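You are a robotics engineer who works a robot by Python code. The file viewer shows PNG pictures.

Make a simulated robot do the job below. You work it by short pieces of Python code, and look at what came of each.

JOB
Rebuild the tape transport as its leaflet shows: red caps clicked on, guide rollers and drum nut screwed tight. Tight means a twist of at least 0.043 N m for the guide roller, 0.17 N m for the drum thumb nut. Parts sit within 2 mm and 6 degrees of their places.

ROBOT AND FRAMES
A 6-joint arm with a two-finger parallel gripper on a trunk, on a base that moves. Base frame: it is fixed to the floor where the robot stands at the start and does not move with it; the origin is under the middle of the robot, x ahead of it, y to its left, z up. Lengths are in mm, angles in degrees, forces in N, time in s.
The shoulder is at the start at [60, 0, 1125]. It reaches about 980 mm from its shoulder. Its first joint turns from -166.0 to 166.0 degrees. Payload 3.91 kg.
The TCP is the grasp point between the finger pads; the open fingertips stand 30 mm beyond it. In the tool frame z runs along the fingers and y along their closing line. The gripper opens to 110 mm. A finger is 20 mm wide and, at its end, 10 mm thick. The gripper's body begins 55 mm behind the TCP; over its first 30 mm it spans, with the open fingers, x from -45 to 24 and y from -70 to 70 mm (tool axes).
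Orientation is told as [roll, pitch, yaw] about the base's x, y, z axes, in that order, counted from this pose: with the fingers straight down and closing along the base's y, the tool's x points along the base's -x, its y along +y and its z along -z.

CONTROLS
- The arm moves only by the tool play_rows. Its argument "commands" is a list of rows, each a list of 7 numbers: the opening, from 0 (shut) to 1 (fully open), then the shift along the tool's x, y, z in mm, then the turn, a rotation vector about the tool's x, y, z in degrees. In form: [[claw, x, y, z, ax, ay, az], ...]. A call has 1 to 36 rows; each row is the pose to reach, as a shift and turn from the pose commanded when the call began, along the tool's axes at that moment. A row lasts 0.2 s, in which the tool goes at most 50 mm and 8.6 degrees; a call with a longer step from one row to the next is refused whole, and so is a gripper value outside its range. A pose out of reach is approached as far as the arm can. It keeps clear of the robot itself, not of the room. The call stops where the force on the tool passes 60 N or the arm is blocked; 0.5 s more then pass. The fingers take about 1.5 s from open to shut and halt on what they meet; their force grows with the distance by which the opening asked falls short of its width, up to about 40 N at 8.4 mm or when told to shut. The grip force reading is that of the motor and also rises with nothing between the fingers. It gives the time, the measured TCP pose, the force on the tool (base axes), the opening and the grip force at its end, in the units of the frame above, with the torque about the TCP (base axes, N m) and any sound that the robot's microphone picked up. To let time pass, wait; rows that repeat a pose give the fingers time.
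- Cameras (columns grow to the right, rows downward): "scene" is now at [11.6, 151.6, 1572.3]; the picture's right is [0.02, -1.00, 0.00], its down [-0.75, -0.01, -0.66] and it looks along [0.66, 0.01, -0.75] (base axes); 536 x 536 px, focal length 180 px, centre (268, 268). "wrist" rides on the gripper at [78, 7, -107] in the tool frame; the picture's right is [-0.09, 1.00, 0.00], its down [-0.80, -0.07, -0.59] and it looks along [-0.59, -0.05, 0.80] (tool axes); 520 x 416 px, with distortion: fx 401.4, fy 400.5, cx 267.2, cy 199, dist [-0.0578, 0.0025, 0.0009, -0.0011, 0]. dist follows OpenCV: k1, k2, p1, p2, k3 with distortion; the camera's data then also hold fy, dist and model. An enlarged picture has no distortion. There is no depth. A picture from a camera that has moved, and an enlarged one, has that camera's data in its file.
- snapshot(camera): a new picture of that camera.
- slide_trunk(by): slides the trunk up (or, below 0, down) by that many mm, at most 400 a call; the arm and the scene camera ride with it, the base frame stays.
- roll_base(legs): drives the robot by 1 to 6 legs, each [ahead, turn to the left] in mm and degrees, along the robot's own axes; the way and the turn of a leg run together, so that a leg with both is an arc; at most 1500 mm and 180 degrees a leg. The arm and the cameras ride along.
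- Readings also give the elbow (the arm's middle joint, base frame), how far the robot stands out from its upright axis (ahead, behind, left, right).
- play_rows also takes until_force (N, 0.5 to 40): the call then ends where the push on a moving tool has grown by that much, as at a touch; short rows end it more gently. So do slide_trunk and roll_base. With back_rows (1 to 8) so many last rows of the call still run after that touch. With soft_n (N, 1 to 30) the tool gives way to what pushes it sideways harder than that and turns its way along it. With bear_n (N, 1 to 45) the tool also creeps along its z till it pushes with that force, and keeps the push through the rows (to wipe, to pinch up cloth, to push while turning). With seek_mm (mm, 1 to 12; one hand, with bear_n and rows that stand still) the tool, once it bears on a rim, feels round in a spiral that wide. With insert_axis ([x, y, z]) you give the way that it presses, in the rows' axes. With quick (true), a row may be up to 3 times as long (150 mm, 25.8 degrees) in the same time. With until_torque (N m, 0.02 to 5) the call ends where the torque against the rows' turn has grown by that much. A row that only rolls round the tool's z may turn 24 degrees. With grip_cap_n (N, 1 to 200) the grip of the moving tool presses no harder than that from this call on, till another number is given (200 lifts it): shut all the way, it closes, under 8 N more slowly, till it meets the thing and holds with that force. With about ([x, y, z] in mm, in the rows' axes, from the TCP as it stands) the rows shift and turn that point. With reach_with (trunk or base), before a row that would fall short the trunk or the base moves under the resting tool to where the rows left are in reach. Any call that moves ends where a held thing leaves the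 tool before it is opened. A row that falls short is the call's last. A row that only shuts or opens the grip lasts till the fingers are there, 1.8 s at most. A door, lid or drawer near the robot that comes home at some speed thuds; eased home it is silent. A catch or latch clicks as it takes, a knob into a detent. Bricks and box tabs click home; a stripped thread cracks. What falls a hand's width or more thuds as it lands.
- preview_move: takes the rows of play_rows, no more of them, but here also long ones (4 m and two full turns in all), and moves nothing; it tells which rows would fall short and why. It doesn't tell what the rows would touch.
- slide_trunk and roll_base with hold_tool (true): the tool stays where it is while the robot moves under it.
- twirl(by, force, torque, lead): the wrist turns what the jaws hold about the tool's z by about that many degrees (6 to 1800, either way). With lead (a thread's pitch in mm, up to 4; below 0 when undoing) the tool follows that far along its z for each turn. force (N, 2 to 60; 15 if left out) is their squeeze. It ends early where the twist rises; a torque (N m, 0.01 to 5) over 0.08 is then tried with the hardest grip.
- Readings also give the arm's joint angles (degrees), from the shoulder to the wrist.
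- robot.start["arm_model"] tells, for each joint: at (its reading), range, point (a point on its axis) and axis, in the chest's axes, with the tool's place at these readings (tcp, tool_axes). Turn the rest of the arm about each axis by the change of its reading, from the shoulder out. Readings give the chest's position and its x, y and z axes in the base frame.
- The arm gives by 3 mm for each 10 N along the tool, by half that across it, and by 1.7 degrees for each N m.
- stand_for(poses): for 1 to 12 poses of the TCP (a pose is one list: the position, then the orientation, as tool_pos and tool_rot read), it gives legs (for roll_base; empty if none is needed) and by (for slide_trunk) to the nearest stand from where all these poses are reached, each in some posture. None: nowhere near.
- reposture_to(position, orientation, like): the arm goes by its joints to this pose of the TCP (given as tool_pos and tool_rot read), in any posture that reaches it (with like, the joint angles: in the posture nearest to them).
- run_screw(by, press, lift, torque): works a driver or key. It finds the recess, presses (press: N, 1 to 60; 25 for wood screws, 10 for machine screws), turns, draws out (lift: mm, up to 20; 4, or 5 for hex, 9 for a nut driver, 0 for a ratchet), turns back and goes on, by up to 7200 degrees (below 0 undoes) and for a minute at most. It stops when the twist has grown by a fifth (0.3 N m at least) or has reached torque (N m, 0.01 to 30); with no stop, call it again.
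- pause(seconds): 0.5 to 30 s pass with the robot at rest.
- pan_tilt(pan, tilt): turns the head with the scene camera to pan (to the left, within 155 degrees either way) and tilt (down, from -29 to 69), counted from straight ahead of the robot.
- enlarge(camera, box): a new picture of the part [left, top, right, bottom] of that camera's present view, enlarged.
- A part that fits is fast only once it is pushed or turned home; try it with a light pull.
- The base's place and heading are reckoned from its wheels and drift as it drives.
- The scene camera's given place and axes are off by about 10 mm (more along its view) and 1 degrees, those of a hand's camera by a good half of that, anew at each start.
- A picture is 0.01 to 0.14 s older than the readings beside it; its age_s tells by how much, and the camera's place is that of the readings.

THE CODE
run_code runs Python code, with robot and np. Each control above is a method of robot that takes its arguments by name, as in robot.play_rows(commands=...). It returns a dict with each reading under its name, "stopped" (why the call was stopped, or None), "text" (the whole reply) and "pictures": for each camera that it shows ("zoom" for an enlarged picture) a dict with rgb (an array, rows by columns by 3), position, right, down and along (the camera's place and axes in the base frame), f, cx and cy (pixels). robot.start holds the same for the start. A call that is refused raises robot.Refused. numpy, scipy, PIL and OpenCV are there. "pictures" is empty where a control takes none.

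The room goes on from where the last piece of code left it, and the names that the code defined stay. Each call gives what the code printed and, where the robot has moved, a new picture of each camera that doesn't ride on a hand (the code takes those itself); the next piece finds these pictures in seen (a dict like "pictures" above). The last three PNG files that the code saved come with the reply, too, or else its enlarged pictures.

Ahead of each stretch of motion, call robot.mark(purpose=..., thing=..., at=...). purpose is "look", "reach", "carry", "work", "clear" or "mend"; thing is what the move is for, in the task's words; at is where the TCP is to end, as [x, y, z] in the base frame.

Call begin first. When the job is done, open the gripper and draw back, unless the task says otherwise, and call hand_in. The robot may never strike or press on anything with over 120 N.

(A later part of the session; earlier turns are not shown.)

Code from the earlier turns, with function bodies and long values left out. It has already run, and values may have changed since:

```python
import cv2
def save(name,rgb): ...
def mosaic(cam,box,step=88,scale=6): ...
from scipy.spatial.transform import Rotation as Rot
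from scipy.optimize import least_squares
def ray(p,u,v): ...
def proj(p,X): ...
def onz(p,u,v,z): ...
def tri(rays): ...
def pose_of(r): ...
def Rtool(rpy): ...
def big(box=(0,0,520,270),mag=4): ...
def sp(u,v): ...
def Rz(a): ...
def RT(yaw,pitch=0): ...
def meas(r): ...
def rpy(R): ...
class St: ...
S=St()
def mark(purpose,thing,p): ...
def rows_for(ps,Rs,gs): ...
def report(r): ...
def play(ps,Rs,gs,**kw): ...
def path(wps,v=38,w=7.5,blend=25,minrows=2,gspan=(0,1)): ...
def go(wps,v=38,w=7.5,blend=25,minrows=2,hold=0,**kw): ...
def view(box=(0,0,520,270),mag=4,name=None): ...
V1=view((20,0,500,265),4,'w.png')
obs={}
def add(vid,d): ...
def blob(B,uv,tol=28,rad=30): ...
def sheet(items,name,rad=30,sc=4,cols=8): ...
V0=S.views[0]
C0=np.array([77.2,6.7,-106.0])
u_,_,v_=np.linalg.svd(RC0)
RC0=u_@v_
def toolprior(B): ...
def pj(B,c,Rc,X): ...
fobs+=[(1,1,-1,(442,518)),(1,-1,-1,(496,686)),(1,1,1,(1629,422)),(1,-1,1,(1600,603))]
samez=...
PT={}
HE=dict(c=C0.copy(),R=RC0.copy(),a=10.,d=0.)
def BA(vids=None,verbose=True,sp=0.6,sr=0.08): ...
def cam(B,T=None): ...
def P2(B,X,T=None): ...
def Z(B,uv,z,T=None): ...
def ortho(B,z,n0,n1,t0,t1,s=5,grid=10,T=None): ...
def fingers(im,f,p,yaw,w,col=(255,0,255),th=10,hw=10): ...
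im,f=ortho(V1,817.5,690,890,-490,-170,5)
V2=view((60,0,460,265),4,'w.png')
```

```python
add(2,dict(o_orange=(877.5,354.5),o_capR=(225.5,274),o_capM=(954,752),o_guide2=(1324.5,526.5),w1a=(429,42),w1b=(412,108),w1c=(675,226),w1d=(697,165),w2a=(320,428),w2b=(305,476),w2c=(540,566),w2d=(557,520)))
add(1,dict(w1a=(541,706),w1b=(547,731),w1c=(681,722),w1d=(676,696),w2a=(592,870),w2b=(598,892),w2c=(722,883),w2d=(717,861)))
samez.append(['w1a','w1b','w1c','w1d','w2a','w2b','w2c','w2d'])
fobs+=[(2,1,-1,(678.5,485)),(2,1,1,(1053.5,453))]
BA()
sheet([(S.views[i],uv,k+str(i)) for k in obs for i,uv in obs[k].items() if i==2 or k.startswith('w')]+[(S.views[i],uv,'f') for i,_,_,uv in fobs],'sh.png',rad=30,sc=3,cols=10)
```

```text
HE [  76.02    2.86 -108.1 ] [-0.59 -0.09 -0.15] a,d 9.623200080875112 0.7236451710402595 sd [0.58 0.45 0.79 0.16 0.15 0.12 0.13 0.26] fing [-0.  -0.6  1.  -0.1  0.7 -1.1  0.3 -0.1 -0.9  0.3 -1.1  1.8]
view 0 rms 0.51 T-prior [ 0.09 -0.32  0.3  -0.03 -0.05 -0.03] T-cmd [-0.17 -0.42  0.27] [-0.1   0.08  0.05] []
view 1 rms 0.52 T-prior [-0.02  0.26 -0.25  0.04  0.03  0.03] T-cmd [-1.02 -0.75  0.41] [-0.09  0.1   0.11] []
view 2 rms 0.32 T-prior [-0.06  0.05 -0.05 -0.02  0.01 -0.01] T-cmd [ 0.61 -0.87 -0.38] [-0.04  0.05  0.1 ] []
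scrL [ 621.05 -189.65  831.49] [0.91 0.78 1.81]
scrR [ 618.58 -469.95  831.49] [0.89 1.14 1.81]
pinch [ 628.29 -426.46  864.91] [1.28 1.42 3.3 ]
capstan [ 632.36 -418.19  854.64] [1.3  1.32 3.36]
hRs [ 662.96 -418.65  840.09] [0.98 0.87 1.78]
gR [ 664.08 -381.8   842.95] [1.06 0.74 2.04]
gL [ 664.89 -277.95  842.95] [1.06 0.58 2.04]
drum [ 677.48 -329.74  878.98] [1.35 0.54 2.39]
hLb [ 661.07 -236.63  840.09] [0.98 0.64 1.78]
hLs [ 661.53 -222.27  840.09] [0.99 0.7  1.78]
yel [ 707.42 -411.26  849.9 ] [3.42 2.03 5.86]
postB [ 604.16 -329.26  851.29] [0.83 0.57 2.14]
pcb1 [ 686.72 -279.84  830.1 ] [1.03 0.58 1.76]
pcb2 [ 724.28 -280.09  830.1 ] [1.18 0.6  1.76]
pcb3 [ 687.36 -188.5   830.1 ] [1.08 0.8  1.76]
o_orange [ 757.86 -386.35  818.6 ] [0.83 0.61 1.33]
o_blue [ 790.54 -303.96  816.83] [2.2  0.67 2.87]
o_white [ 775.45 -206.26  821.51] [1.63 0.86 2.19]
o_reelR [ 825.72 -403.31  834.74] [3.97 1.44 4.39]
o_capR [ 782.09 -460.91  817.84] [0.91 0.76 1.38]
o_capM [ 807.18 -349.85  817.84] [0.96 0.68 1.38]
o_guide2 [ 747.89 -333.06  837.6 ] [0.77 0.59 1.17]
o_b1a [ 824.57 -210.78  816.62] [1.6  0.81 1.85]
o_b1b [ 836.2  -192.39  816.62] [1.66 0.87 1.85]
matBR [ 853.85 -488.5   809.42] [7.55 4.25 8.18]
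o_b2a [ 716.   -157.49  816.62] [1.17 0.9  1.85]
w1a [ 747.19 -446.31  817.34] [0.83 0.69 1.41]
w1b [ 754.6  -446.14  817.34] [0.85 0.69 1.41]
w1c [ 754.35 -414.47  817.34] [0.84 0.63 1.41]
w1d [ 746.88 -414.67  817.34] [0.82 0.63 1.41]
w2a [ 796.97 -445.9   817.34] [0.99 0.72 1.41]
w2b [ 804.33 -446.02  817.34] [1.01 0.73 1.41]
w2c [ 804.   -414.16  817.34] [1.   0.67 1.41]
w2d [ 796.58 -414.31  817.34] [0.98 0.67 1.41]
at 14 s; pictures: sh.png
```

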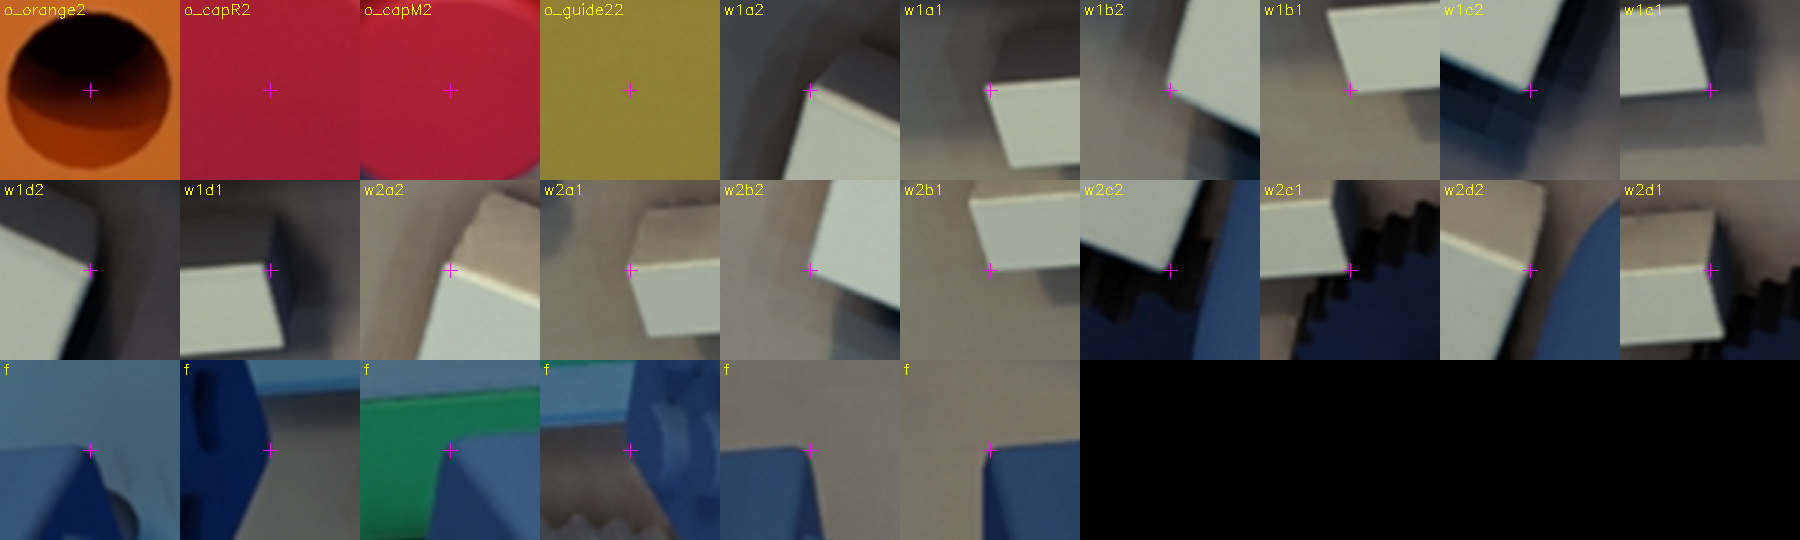

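```python
def grip(g=0,cap=20,n=1):
    return play([S.p]*n,[S.R]*n,[g]*n,grip_cap_n=cap)
T=V2['T'];tgt=S.p+(np.array([*PT['o_orange'][:2],841.0])-T[0])
mark('reach','orange gear',tgt)
go([(tgt,None,33)],v=22)
grip(0,20)
V3=view((170,90,370,250),6,'w.png')
```

```text
t 15.7 meas [ 757.92 -384.96  842.2 ] [ 0.1  0.1 30. ] cmd [ 757.25 -385.48  841.38] [ 0.  0. 30.] F [-0.32 -0.17 -0.1 ] T [ 0.    0.04 -0.03] w 33.7 gf 0.0
   > joints allow a turn about the tool's z of: [220.0, -120.0]
t 16.7 meas [ 758.14 -384.97  841.7 ] [ 0.1  0.  30.1] cmd [ 757.25 -385.48  841.38] [ 0.  0. 30.] F [-0.01 -0.45  0.2 ] T [0.04 0.   0.01] w 24.5 gf 18.0
   > mean force: [0.12, -0.03, 0.1]
   > joints allow a turn about the tool's z of: [220.0, -120.0]
at 17 s; pictures: scene, w.png
```

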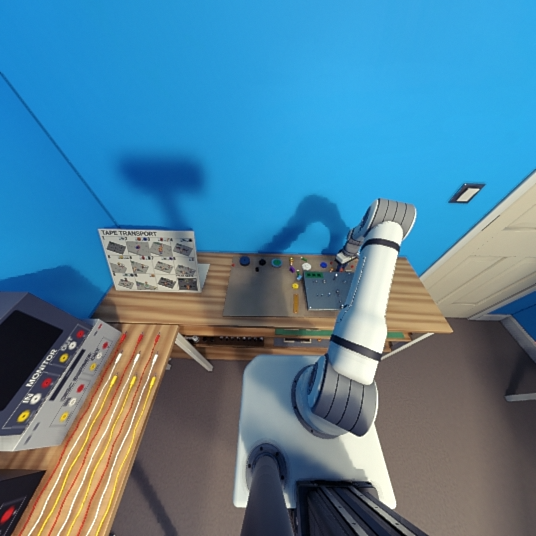

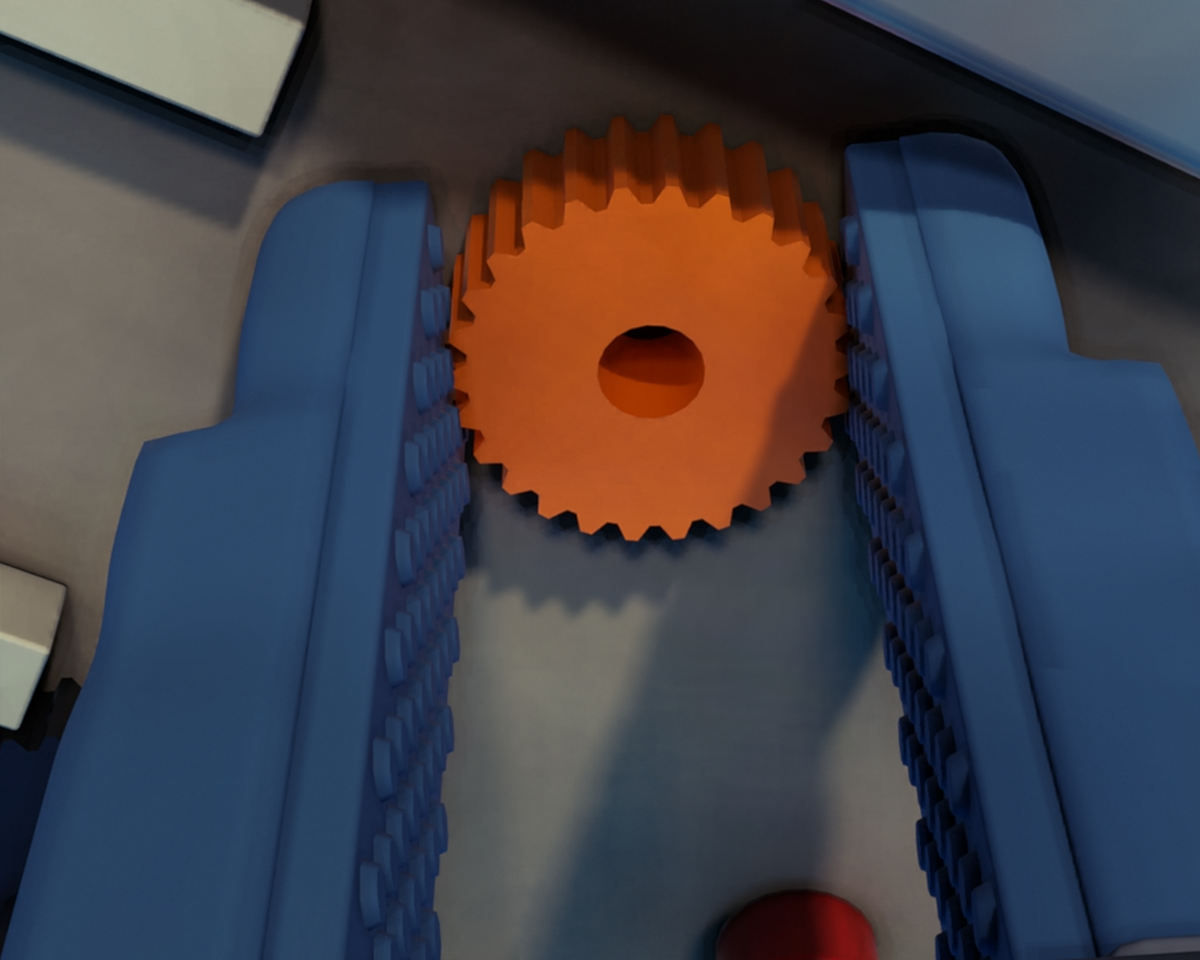

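```python
from scipy.ndimage import map_coordinates,gaussian_filter1d
def fitcirc(B,X0,r0,T=None,s=0.8,ang=(0,360),fixr=False,show=None,n=90,it=3,ax=None):
    """circle in the plane z=X0[2] of the frame in which T is given"""
    X=np.array(X0,float);r=r0;im=B['rgb'].astype(np.float32)
    a=np.radians(np.concatenate([np.linspace(ang[i],ang[i+1],n,endpoint=False) for i in range(0,len(ang),2)]));D=np.stack([np.cos(a),np.sin(a),0*a],1)
    for k in range(it):
        ss=s if k==0 else s*0.5
        dr=np.arange(-ss-.2,ss+.2,0.02);Q=X+D[:,None]*(r+dr)[None,:,None]
        uv=P2(B,Q.reshape(-1,3),T)
        pr=np.stack([map_coordinates(im[...,c],[uv[:,1],uv[:,0]],order=1,mode='nearest') for c in range(3)],1).reshape(len(a),len(dr),3)
        g=np.linalg.norm(gaussian_filter1d(np.sqrt(pr+4),4,axis=1,order=1),axis=2)[:,10:-10];j=g.argmax(1);gm=g.max(1)
        E=X[:2]+D[:,:2]*(r+dr[10:-10][j])[:,None];w=np.minimum(gm/np.median(gm),1)
        f=lambda x:w*(np.linalg.norm(E-x[:2],axis=1)-(r0 if fixr else x[2]))
        sol=least_squares(f,[X[0],X[1],r],loss='cauchy',f_scale=0.05);X[:2]=sol.x[:2];r=r0 if fixr else sol.x[2]
    e=np.linalg.norm(E-X[:2],axis=1)-r
    if show is not None:
        for q in P2(B,np.c_[E,np.full(len(E),X[2])],T): cv2.circle(show,tuple(int(round(x)) for x in q),1,(0,255,0),-1)
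        a=np.linspace(0,6.283,60);cv2.polylines(show,[np.round(P2(B,X+r*np.c_[np.cos(a),np.sin(a),0*a],T)*8).astype(np.int32)],True,(255,0,255),1,cv2.LINE_AA,3)
    return X,r,float(np.median(np.abs(e))),float((np.abs(e)<.12).mean())
TI=(np.zeros(3),np.eye(3))
add(3,dict(w1c=(262,135),w1d=(305,18),w2c=(14,731),w2d=(48,655)))
BA(verbose=False)
X,rr,e,q=fitcirc(V2,PT['o_orange'],3.35);print(X,rr,e,q)
zt=V3['T'][0][2]-PT['o_orange'][2];print('top in tool z',zt)
sh=V3['rgb'].copy()
print(fitcirc(V3,Z(V3,(651,371),zt,TI),3.35,TI,show=sh))
mark('carry','orange gear',[580,-329,862])
go([([756,-384,905],None,0),([690,-368,935],RT(18),0),([578,-329,925],RT(0),0)],hold=2)
V4=view((0,0,520,265),4,'w.png')
```

```text
HE [  76.16    2.51 -108.03] [-0.64  0.02 -0.12] a,d 9.627768575908712 0.7216857779018837 sd [0.54 0.46 0.76 0.14 0.15 0.12 0.13 0.25] fing [-0.2 -0.5  0.9  0.1  0.7 -1.2  0.  -0.3 -0.6  0.3 -0.8  1.8]
view 0 rms 0.5 T-prior [ 0.1  -0.5   0.23 -0.04 -0.04 -0.04] T-cmd [-0.15 -0.6   0.2 ] [-0.11  0.09  0.04] []
view 1 rms 0.55 T-prior [ 0.01  0.44 -0.18  0.04  0.03  0.03] T-cmd [-0.98 -0.57  0.48] [-0.09  0.1   0.11] []
view 2 rms 0.51 T-prior [-0.36  0.96  0.42 -0.    0.   -0.02] T-cmd [0.3  0.04 0.08] [-0.03  0.05  0.09] []
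view 3 rms 0.4 T-prior [ 0.23 -0.84 -0.48 -0.    0.01  0.02] T-cmd [ 0.74 -0.75 -0.36] [0.03 0.1  0.18] []
[ 757.41 -385.51  819.88] 3.273477479552053 0.019199172335388814 1.0
top in tool z 21.135816364150514
(array([-0.06,  0.02, 21.14]), np.float64(3.2937058445414875), 0.018526815268717467, 1.0)
t 18.9 meas [ 577.45 -327.83  925.5 ] [-0.1  0.2  0.1] cmd [ 578. -329.  925.] [ 0.  0. -0.] F [-0.27 -0.08 -0.5 ] T [ 0.03  0.02 -0.01] w 24.5 gf 17.8
   > mean force: [-0.02, -0.09, -0.02]
   > joints allow a turn about the tool's z of: [190.0, -140.0]
at 19 s; pictures: scene
```

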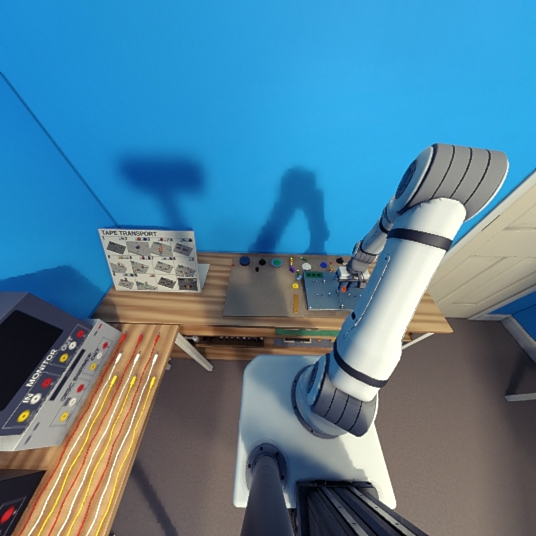

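```python
save('v4.png',V4['rgb'])
```

```text
at 19 s; pictures: none, as the robot has not moved
```

View /workdir/runs/start0/v4.png

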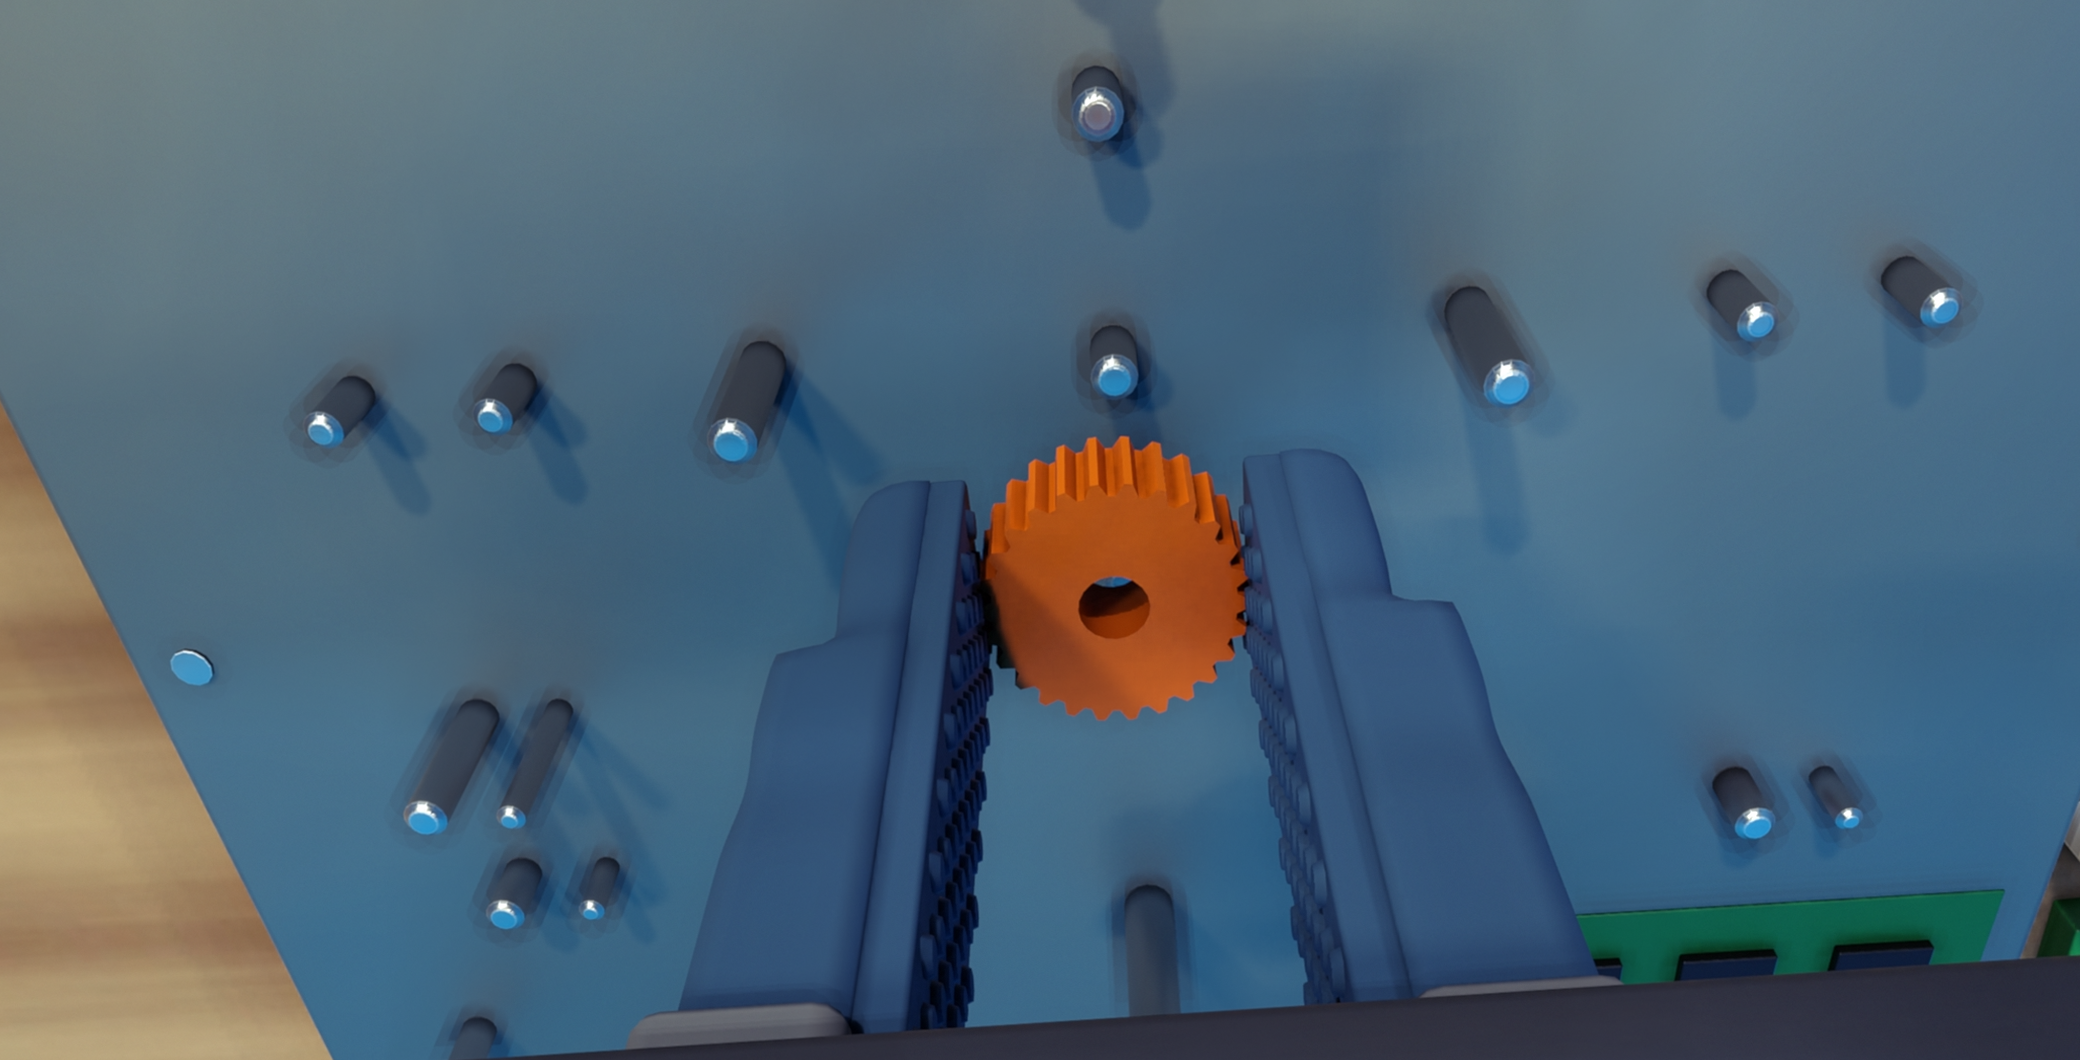

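```python
save('v4.png',V4['rgb'][:,:2000])
```

```text
at 19 s; pictures: v4.png
```

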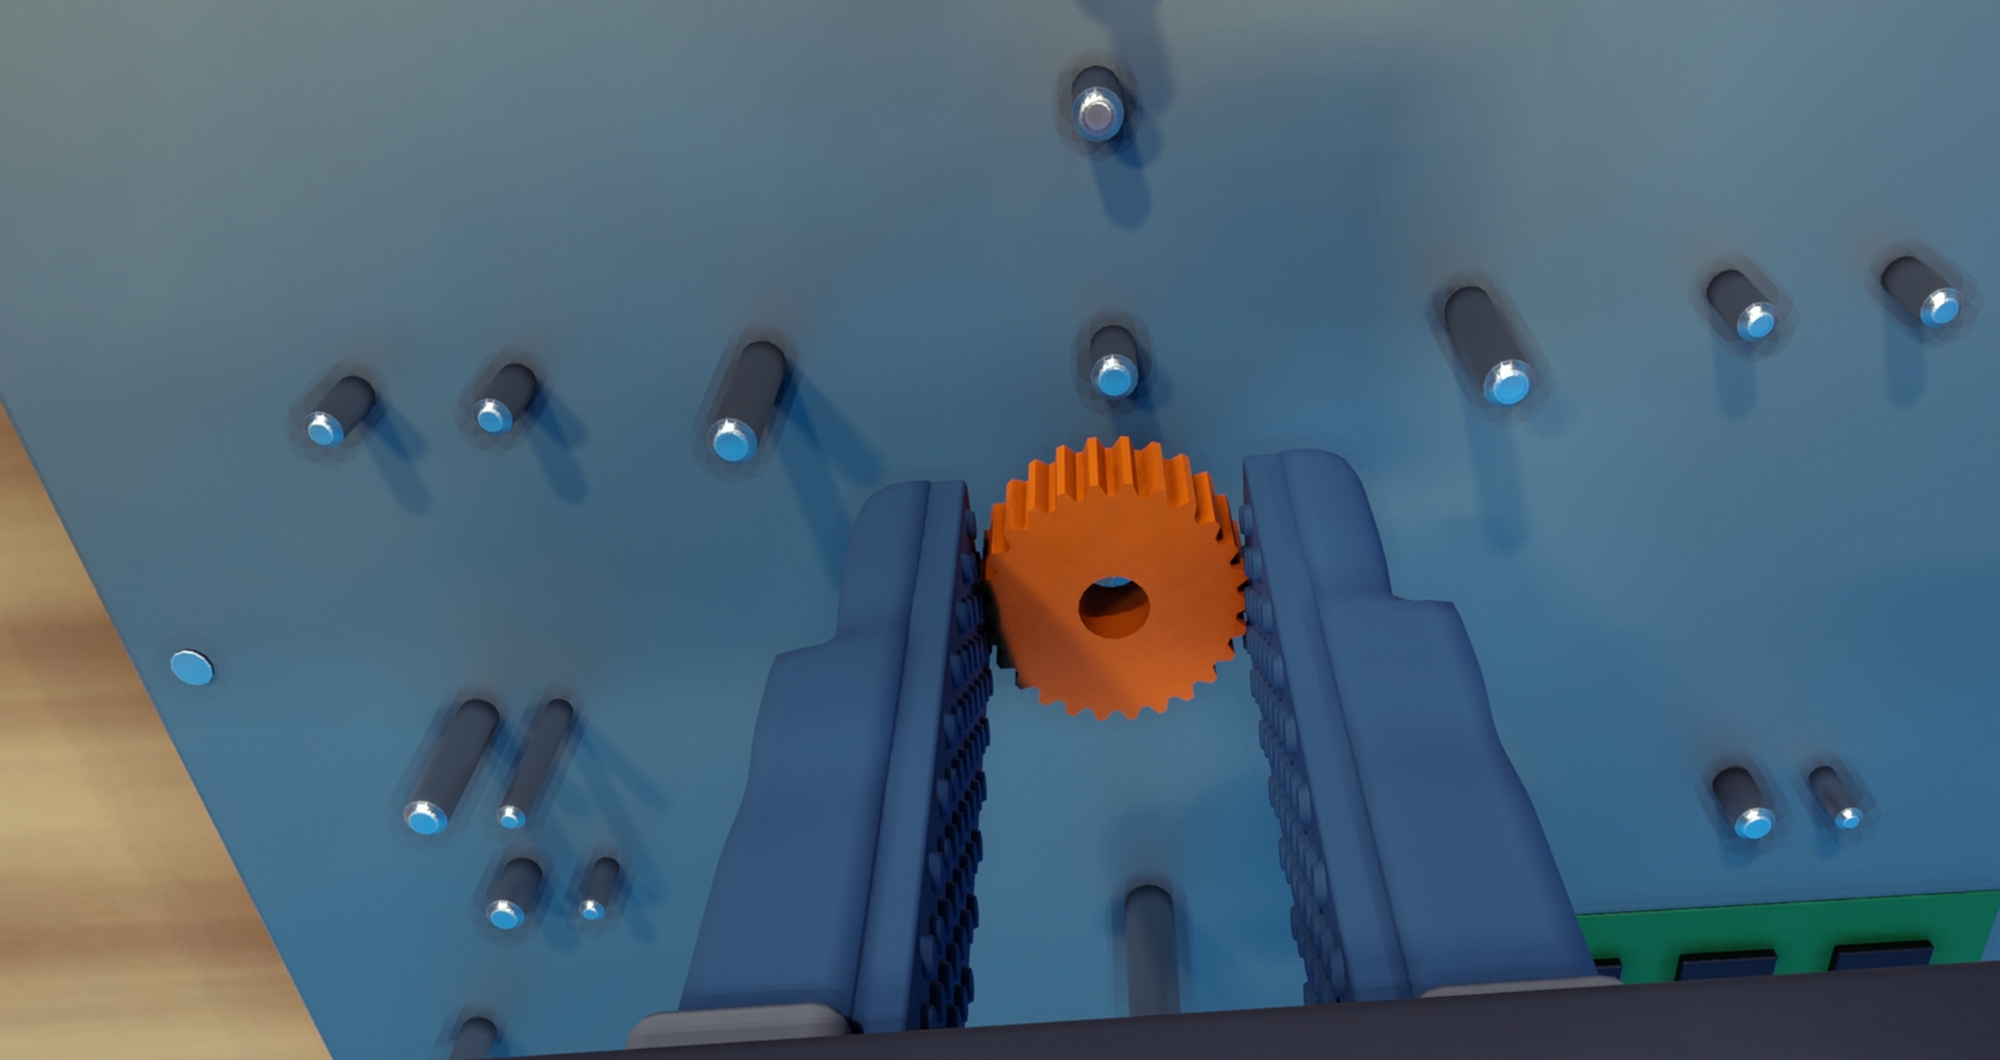

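```python
add(4,dict(pBlue=(1097.5,116),pOrange=(1114.5,380.5),reelR=(731,445),reelL=(1509.5,388),bR1=(490,418),bR2=(321.5,432),bL1=(1758.5,322),bL2=(1942.5,309.5),scrR=(191.5,667.5),pinch=(424.5,821.5),capstan=(510.5,819.5),hRb=(504,917),hRs=(591,912),hLb=(1756,825.5),hLs=(1850,820),pcb3=(2003,890)))
add(0,dict(pBlue=(636,86),pOrange=(658.5,215),reelR=(468.5,242),reelL=(831.5,214),bR1=(355,236),bR2=(272.5,242.5),bL1=(961.5,188),bL2=(1047.5,181)))
add(1,dict(hRb=(470,399)))
add(0,dict(pinch=(318,450.5),capstan=(364,448.5),hRs=(406,522.5),hLb=(1026.5,468.5),hLs=(1075.5,465),postB=(666,316.5),yel=(462.5,665.5),pcb1=(885.5,541.5)))
add(1,dict(pinch=(408.5,262.5),capstan=(480.5,259),hLb=(1519,305.5),hLs=(1597,298.5),scrL=(1809.5,33),scrR=(210.5,163),yel=(623.5,618.5),pcb3=(1740,396.5)))
samez.append(['pBlue','pOrange'])
BA()
sheet([(S.views[i],uv,k+str(i)) for k in obs for i,uv in obs[k].items() if not k.startswith(('w','o_','mat','pcb','g','drum'))],'sh.png',rad=20,sc=4,cols=12)
```

```text
HE [  76.2     2.47 -107.88] [-0.67  0.03 -0.06] a,d 9.625532608963894 0.6901622611708393 sd [0.53 0.38 0.76 0.13 0.12 0.12 0.13 0.25] fing [-0.3  0.   1.   0.6  0.7 -1.8  0.2 -0.9 -0.4  0.4 -1.1  1.5]
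view 0 rms 0.48 T-prior [-0.01 -0.33  0.17 -0.01 -0.05 -0.02] T-cmd [-0.26 -0.43  0.14] [-0.09  0.08  0.06] []
view 1 rms 0.53 T-prior [ 0.18  0.75 -0.44  0.04  0.03  0.04] T-cmd [-0.81 -0.25  0.22] [-0.09  0.1   0.12] []
view 2 rms 0.51 T-prior [-0.26  1.27  0.33 -0.   -0.   -0.01] T-cmd [ 0.4   0.35 -0.01] [-0.03  0.04  0.1 ] []
view 3 rms 0.41 T-prior [ 0.33 -0.49 -0.52  0.    0.01  0.02] T-cmd [ 0.84 -0.39 -0.4 ] [0.04 0.1  0.18] []
view 4 rms 0.27 T-prior [-0.23 -0.75  0.4  -0.01 -0.01 -0.06] T-cmd [-0.27 -0.15  0.8 ] [-0.12  0.23  0.01] []
scrL [ 621.77 -188.63  830.8 ] [0.75 0.67 1.42]
scrR [ 619.03 -468.96  830.8 ] [0.74 0.92 1.42]
pinch [ 631.5  -428.86  856.82] [0.74 0.73 1.38]
capstan [ 631.75 -416.32  857.47] [0.73 0.69 1.37]
hRs [ 662.65 -417.17  841.71] [0.75 0.68 1.31]
gR [ 664.43 -380.9   842.89] [0.92 0.67 1.84]
gL [ 665.34 -277.12  842.89] [0.93 0.52 1.84]
drum [ 677.77 -328.98  879.01] [1.26 0.5  2.26]
hLb [ 661.14 -236.04  841.71] [0.76 0.54 1.31]
hLs [ 661.19 -222.07  841.72] [0.77 0.57 1.31]
yel [ 709.   -411.29  847.  ] [3.38 1.99 5.78]
postB [ 604.18 -328.4   853.15] [0.71 0.51 1.92]
pcb1 [ 686.89 -279.04  830.4 ] [0.81 0.52 1.4 ]
pcb2 [ 724.58 -279.24  830.4 ] [0.92 0.54 1.4 ]
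pcb3 [ 687.86 -187.58  830.4 ] [0.88 0.67 1.4 ]
o_orange [ 757.46 -385.12  819.69] [0.7  0.56 1.18]
o_blue [ 790.9  -303.04  817.06] [2.1  0.62 2.75]
o_white [ 775.88 -205.38  821.86] [1.49 0.8  2.02]
o_reelR [ 825.78 -402.29  835.04] [3.9  1.4  4.31]
o_capR [ 781.44 -459.29  819.01] [0.79 0.67 1.21]
o_capM [ 806.63 -348.75  819.01] [0.83 0.63 1.21]
o_guide2 [ 747.56 -332.09  838.7 ] [0.65 0.54 1.05]
o_b1a [ 825.02 -209.87  817.01] [1.38 0.75 1.63]
o_b1b [ 836.7  -191.45  817.01] [1.44 0.8  1.63]
matBR [ 853.67 -487.14  809.84] [7.46 4.18 8.08]
o_b2a [ 716.43 -156.61  817.01] [1.03 0.81 1.63]
w1a [ 746.75 -444.77  818.53] [0.71 0.61 1.22]
w1b [ 754.12 -444.62  818.53] [0.73 0.62 1.22]
w1c [ 754.   -413.06  818.53] [0.7  0.56 1.22]
w1d [ 746.34 -413.33  818.52] [0.67 0.56 1.22]
w2a [ 796.26 -444.37  818.53] [0.85 0.65 1.22]
w2b [ 803.58 -444.49  818.53] [0.88 0.66 1.22]
w2c [ 803.36 -412.94  818.53] [0.87 0.61 1.22]
w2d [ 795.97 -412.86  818.53] [0.85 0.6  1.22]
pBlue [ 550.28 -327.74  841.25] [0.65 0.53 1.8 ]
pOrange [ 581.93 -328.04  841.25] [0.79 0.51 1.8 ]
reelR [ 579.86 -374.1   855.94] [0.68 0.61 1.48]
reelL [ 580.85 -282.16  855.94] [0.68 0.5  1.48]
bR1 [ 579.52 -407.37  842.44] [0.64 0.68 1.33]
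bR2 [ 579.45 -429.37  842.44] [0.65 0.76 1.33]
bL1 [ 581.02 -249.18  842.44] [0.65 0.53 1.33]
bL2 [ 581.37 -227.19  842.44] [0.67 0.58 1.33]
hRb [ 662.38 -431.16  841.72] [0.77 0.72 1.31]
at 19 s; pictures: sh.png
```

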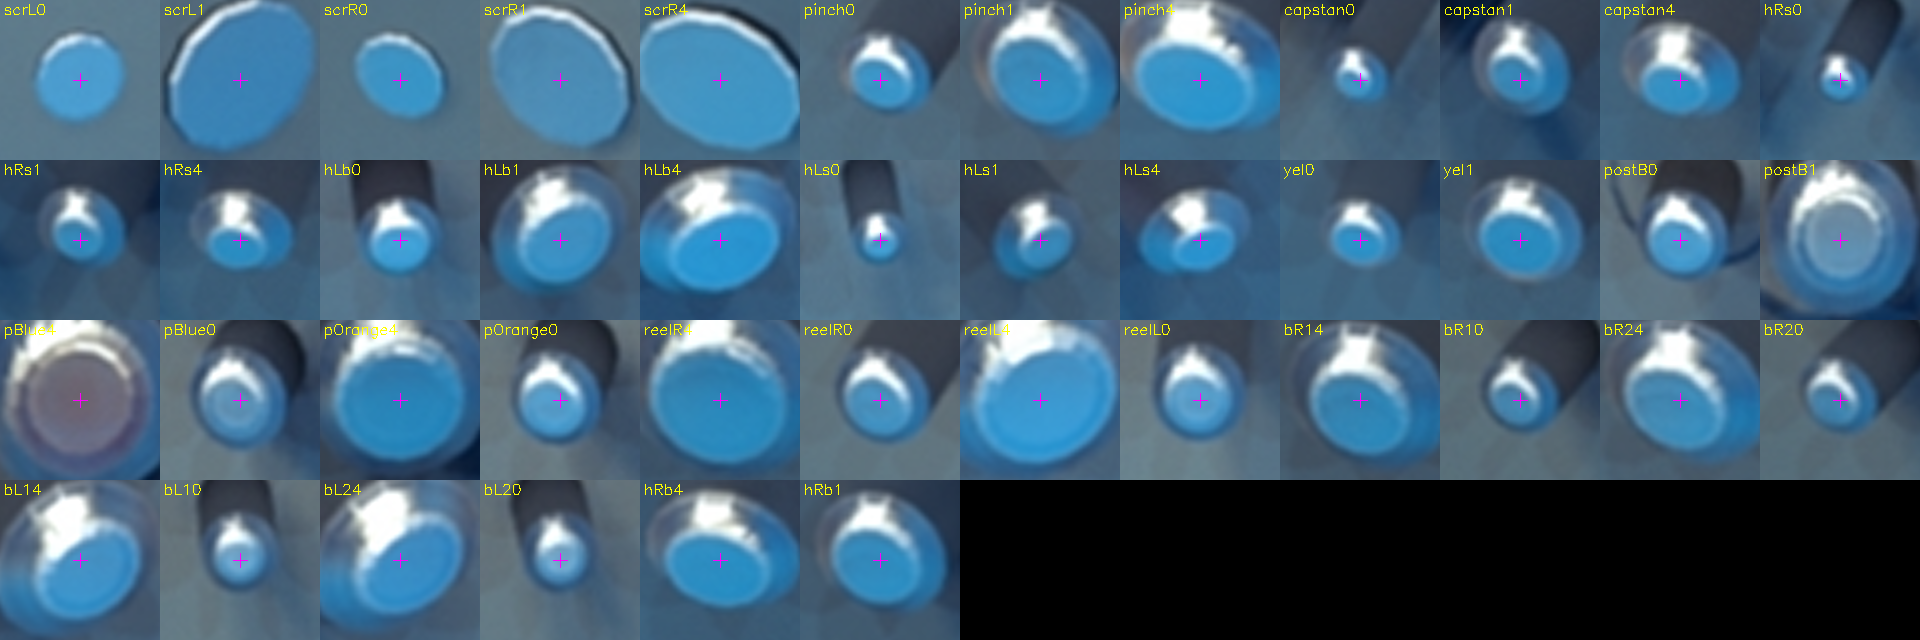

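```python
sh=V4['rgb'].copy()
h,_,_,_=fitcirc(V4,Z(V4,(1114,607),21.3,TI),3.3,TI);print('in hand',h)
T=V4['T'];want=np.array([*PT['pOrange'][:2],877.0])-T[1]@[h[0],h[1],0]-np.array([*(T[1]@[0,0,31])[:2],0])
tgt=S.p+want-T[0];print(tgt)
go([(tgt,None,0)],v=22)
V5=view((10,0,510,265),4,'v.png')
```

```text
in hand [-0.13 -0.   21.3 ]
[ 582.2  -327.82  876.2 ]
t 20.2 meas [ 580.58 -328.14  876.8 ] [-0.   0.2  0.1] cmd [ 582.2  -327.82  876.2 ] [ 0.  0. -0.] F [0.95 0.51 1.7 ] T [-0.03  0.01 -0.02] w 24.5 gf 17.7
   > joints allow a turn about the tool's z of: [190.0, -150.0]
at 20 s; pictures: scene, v.png
```

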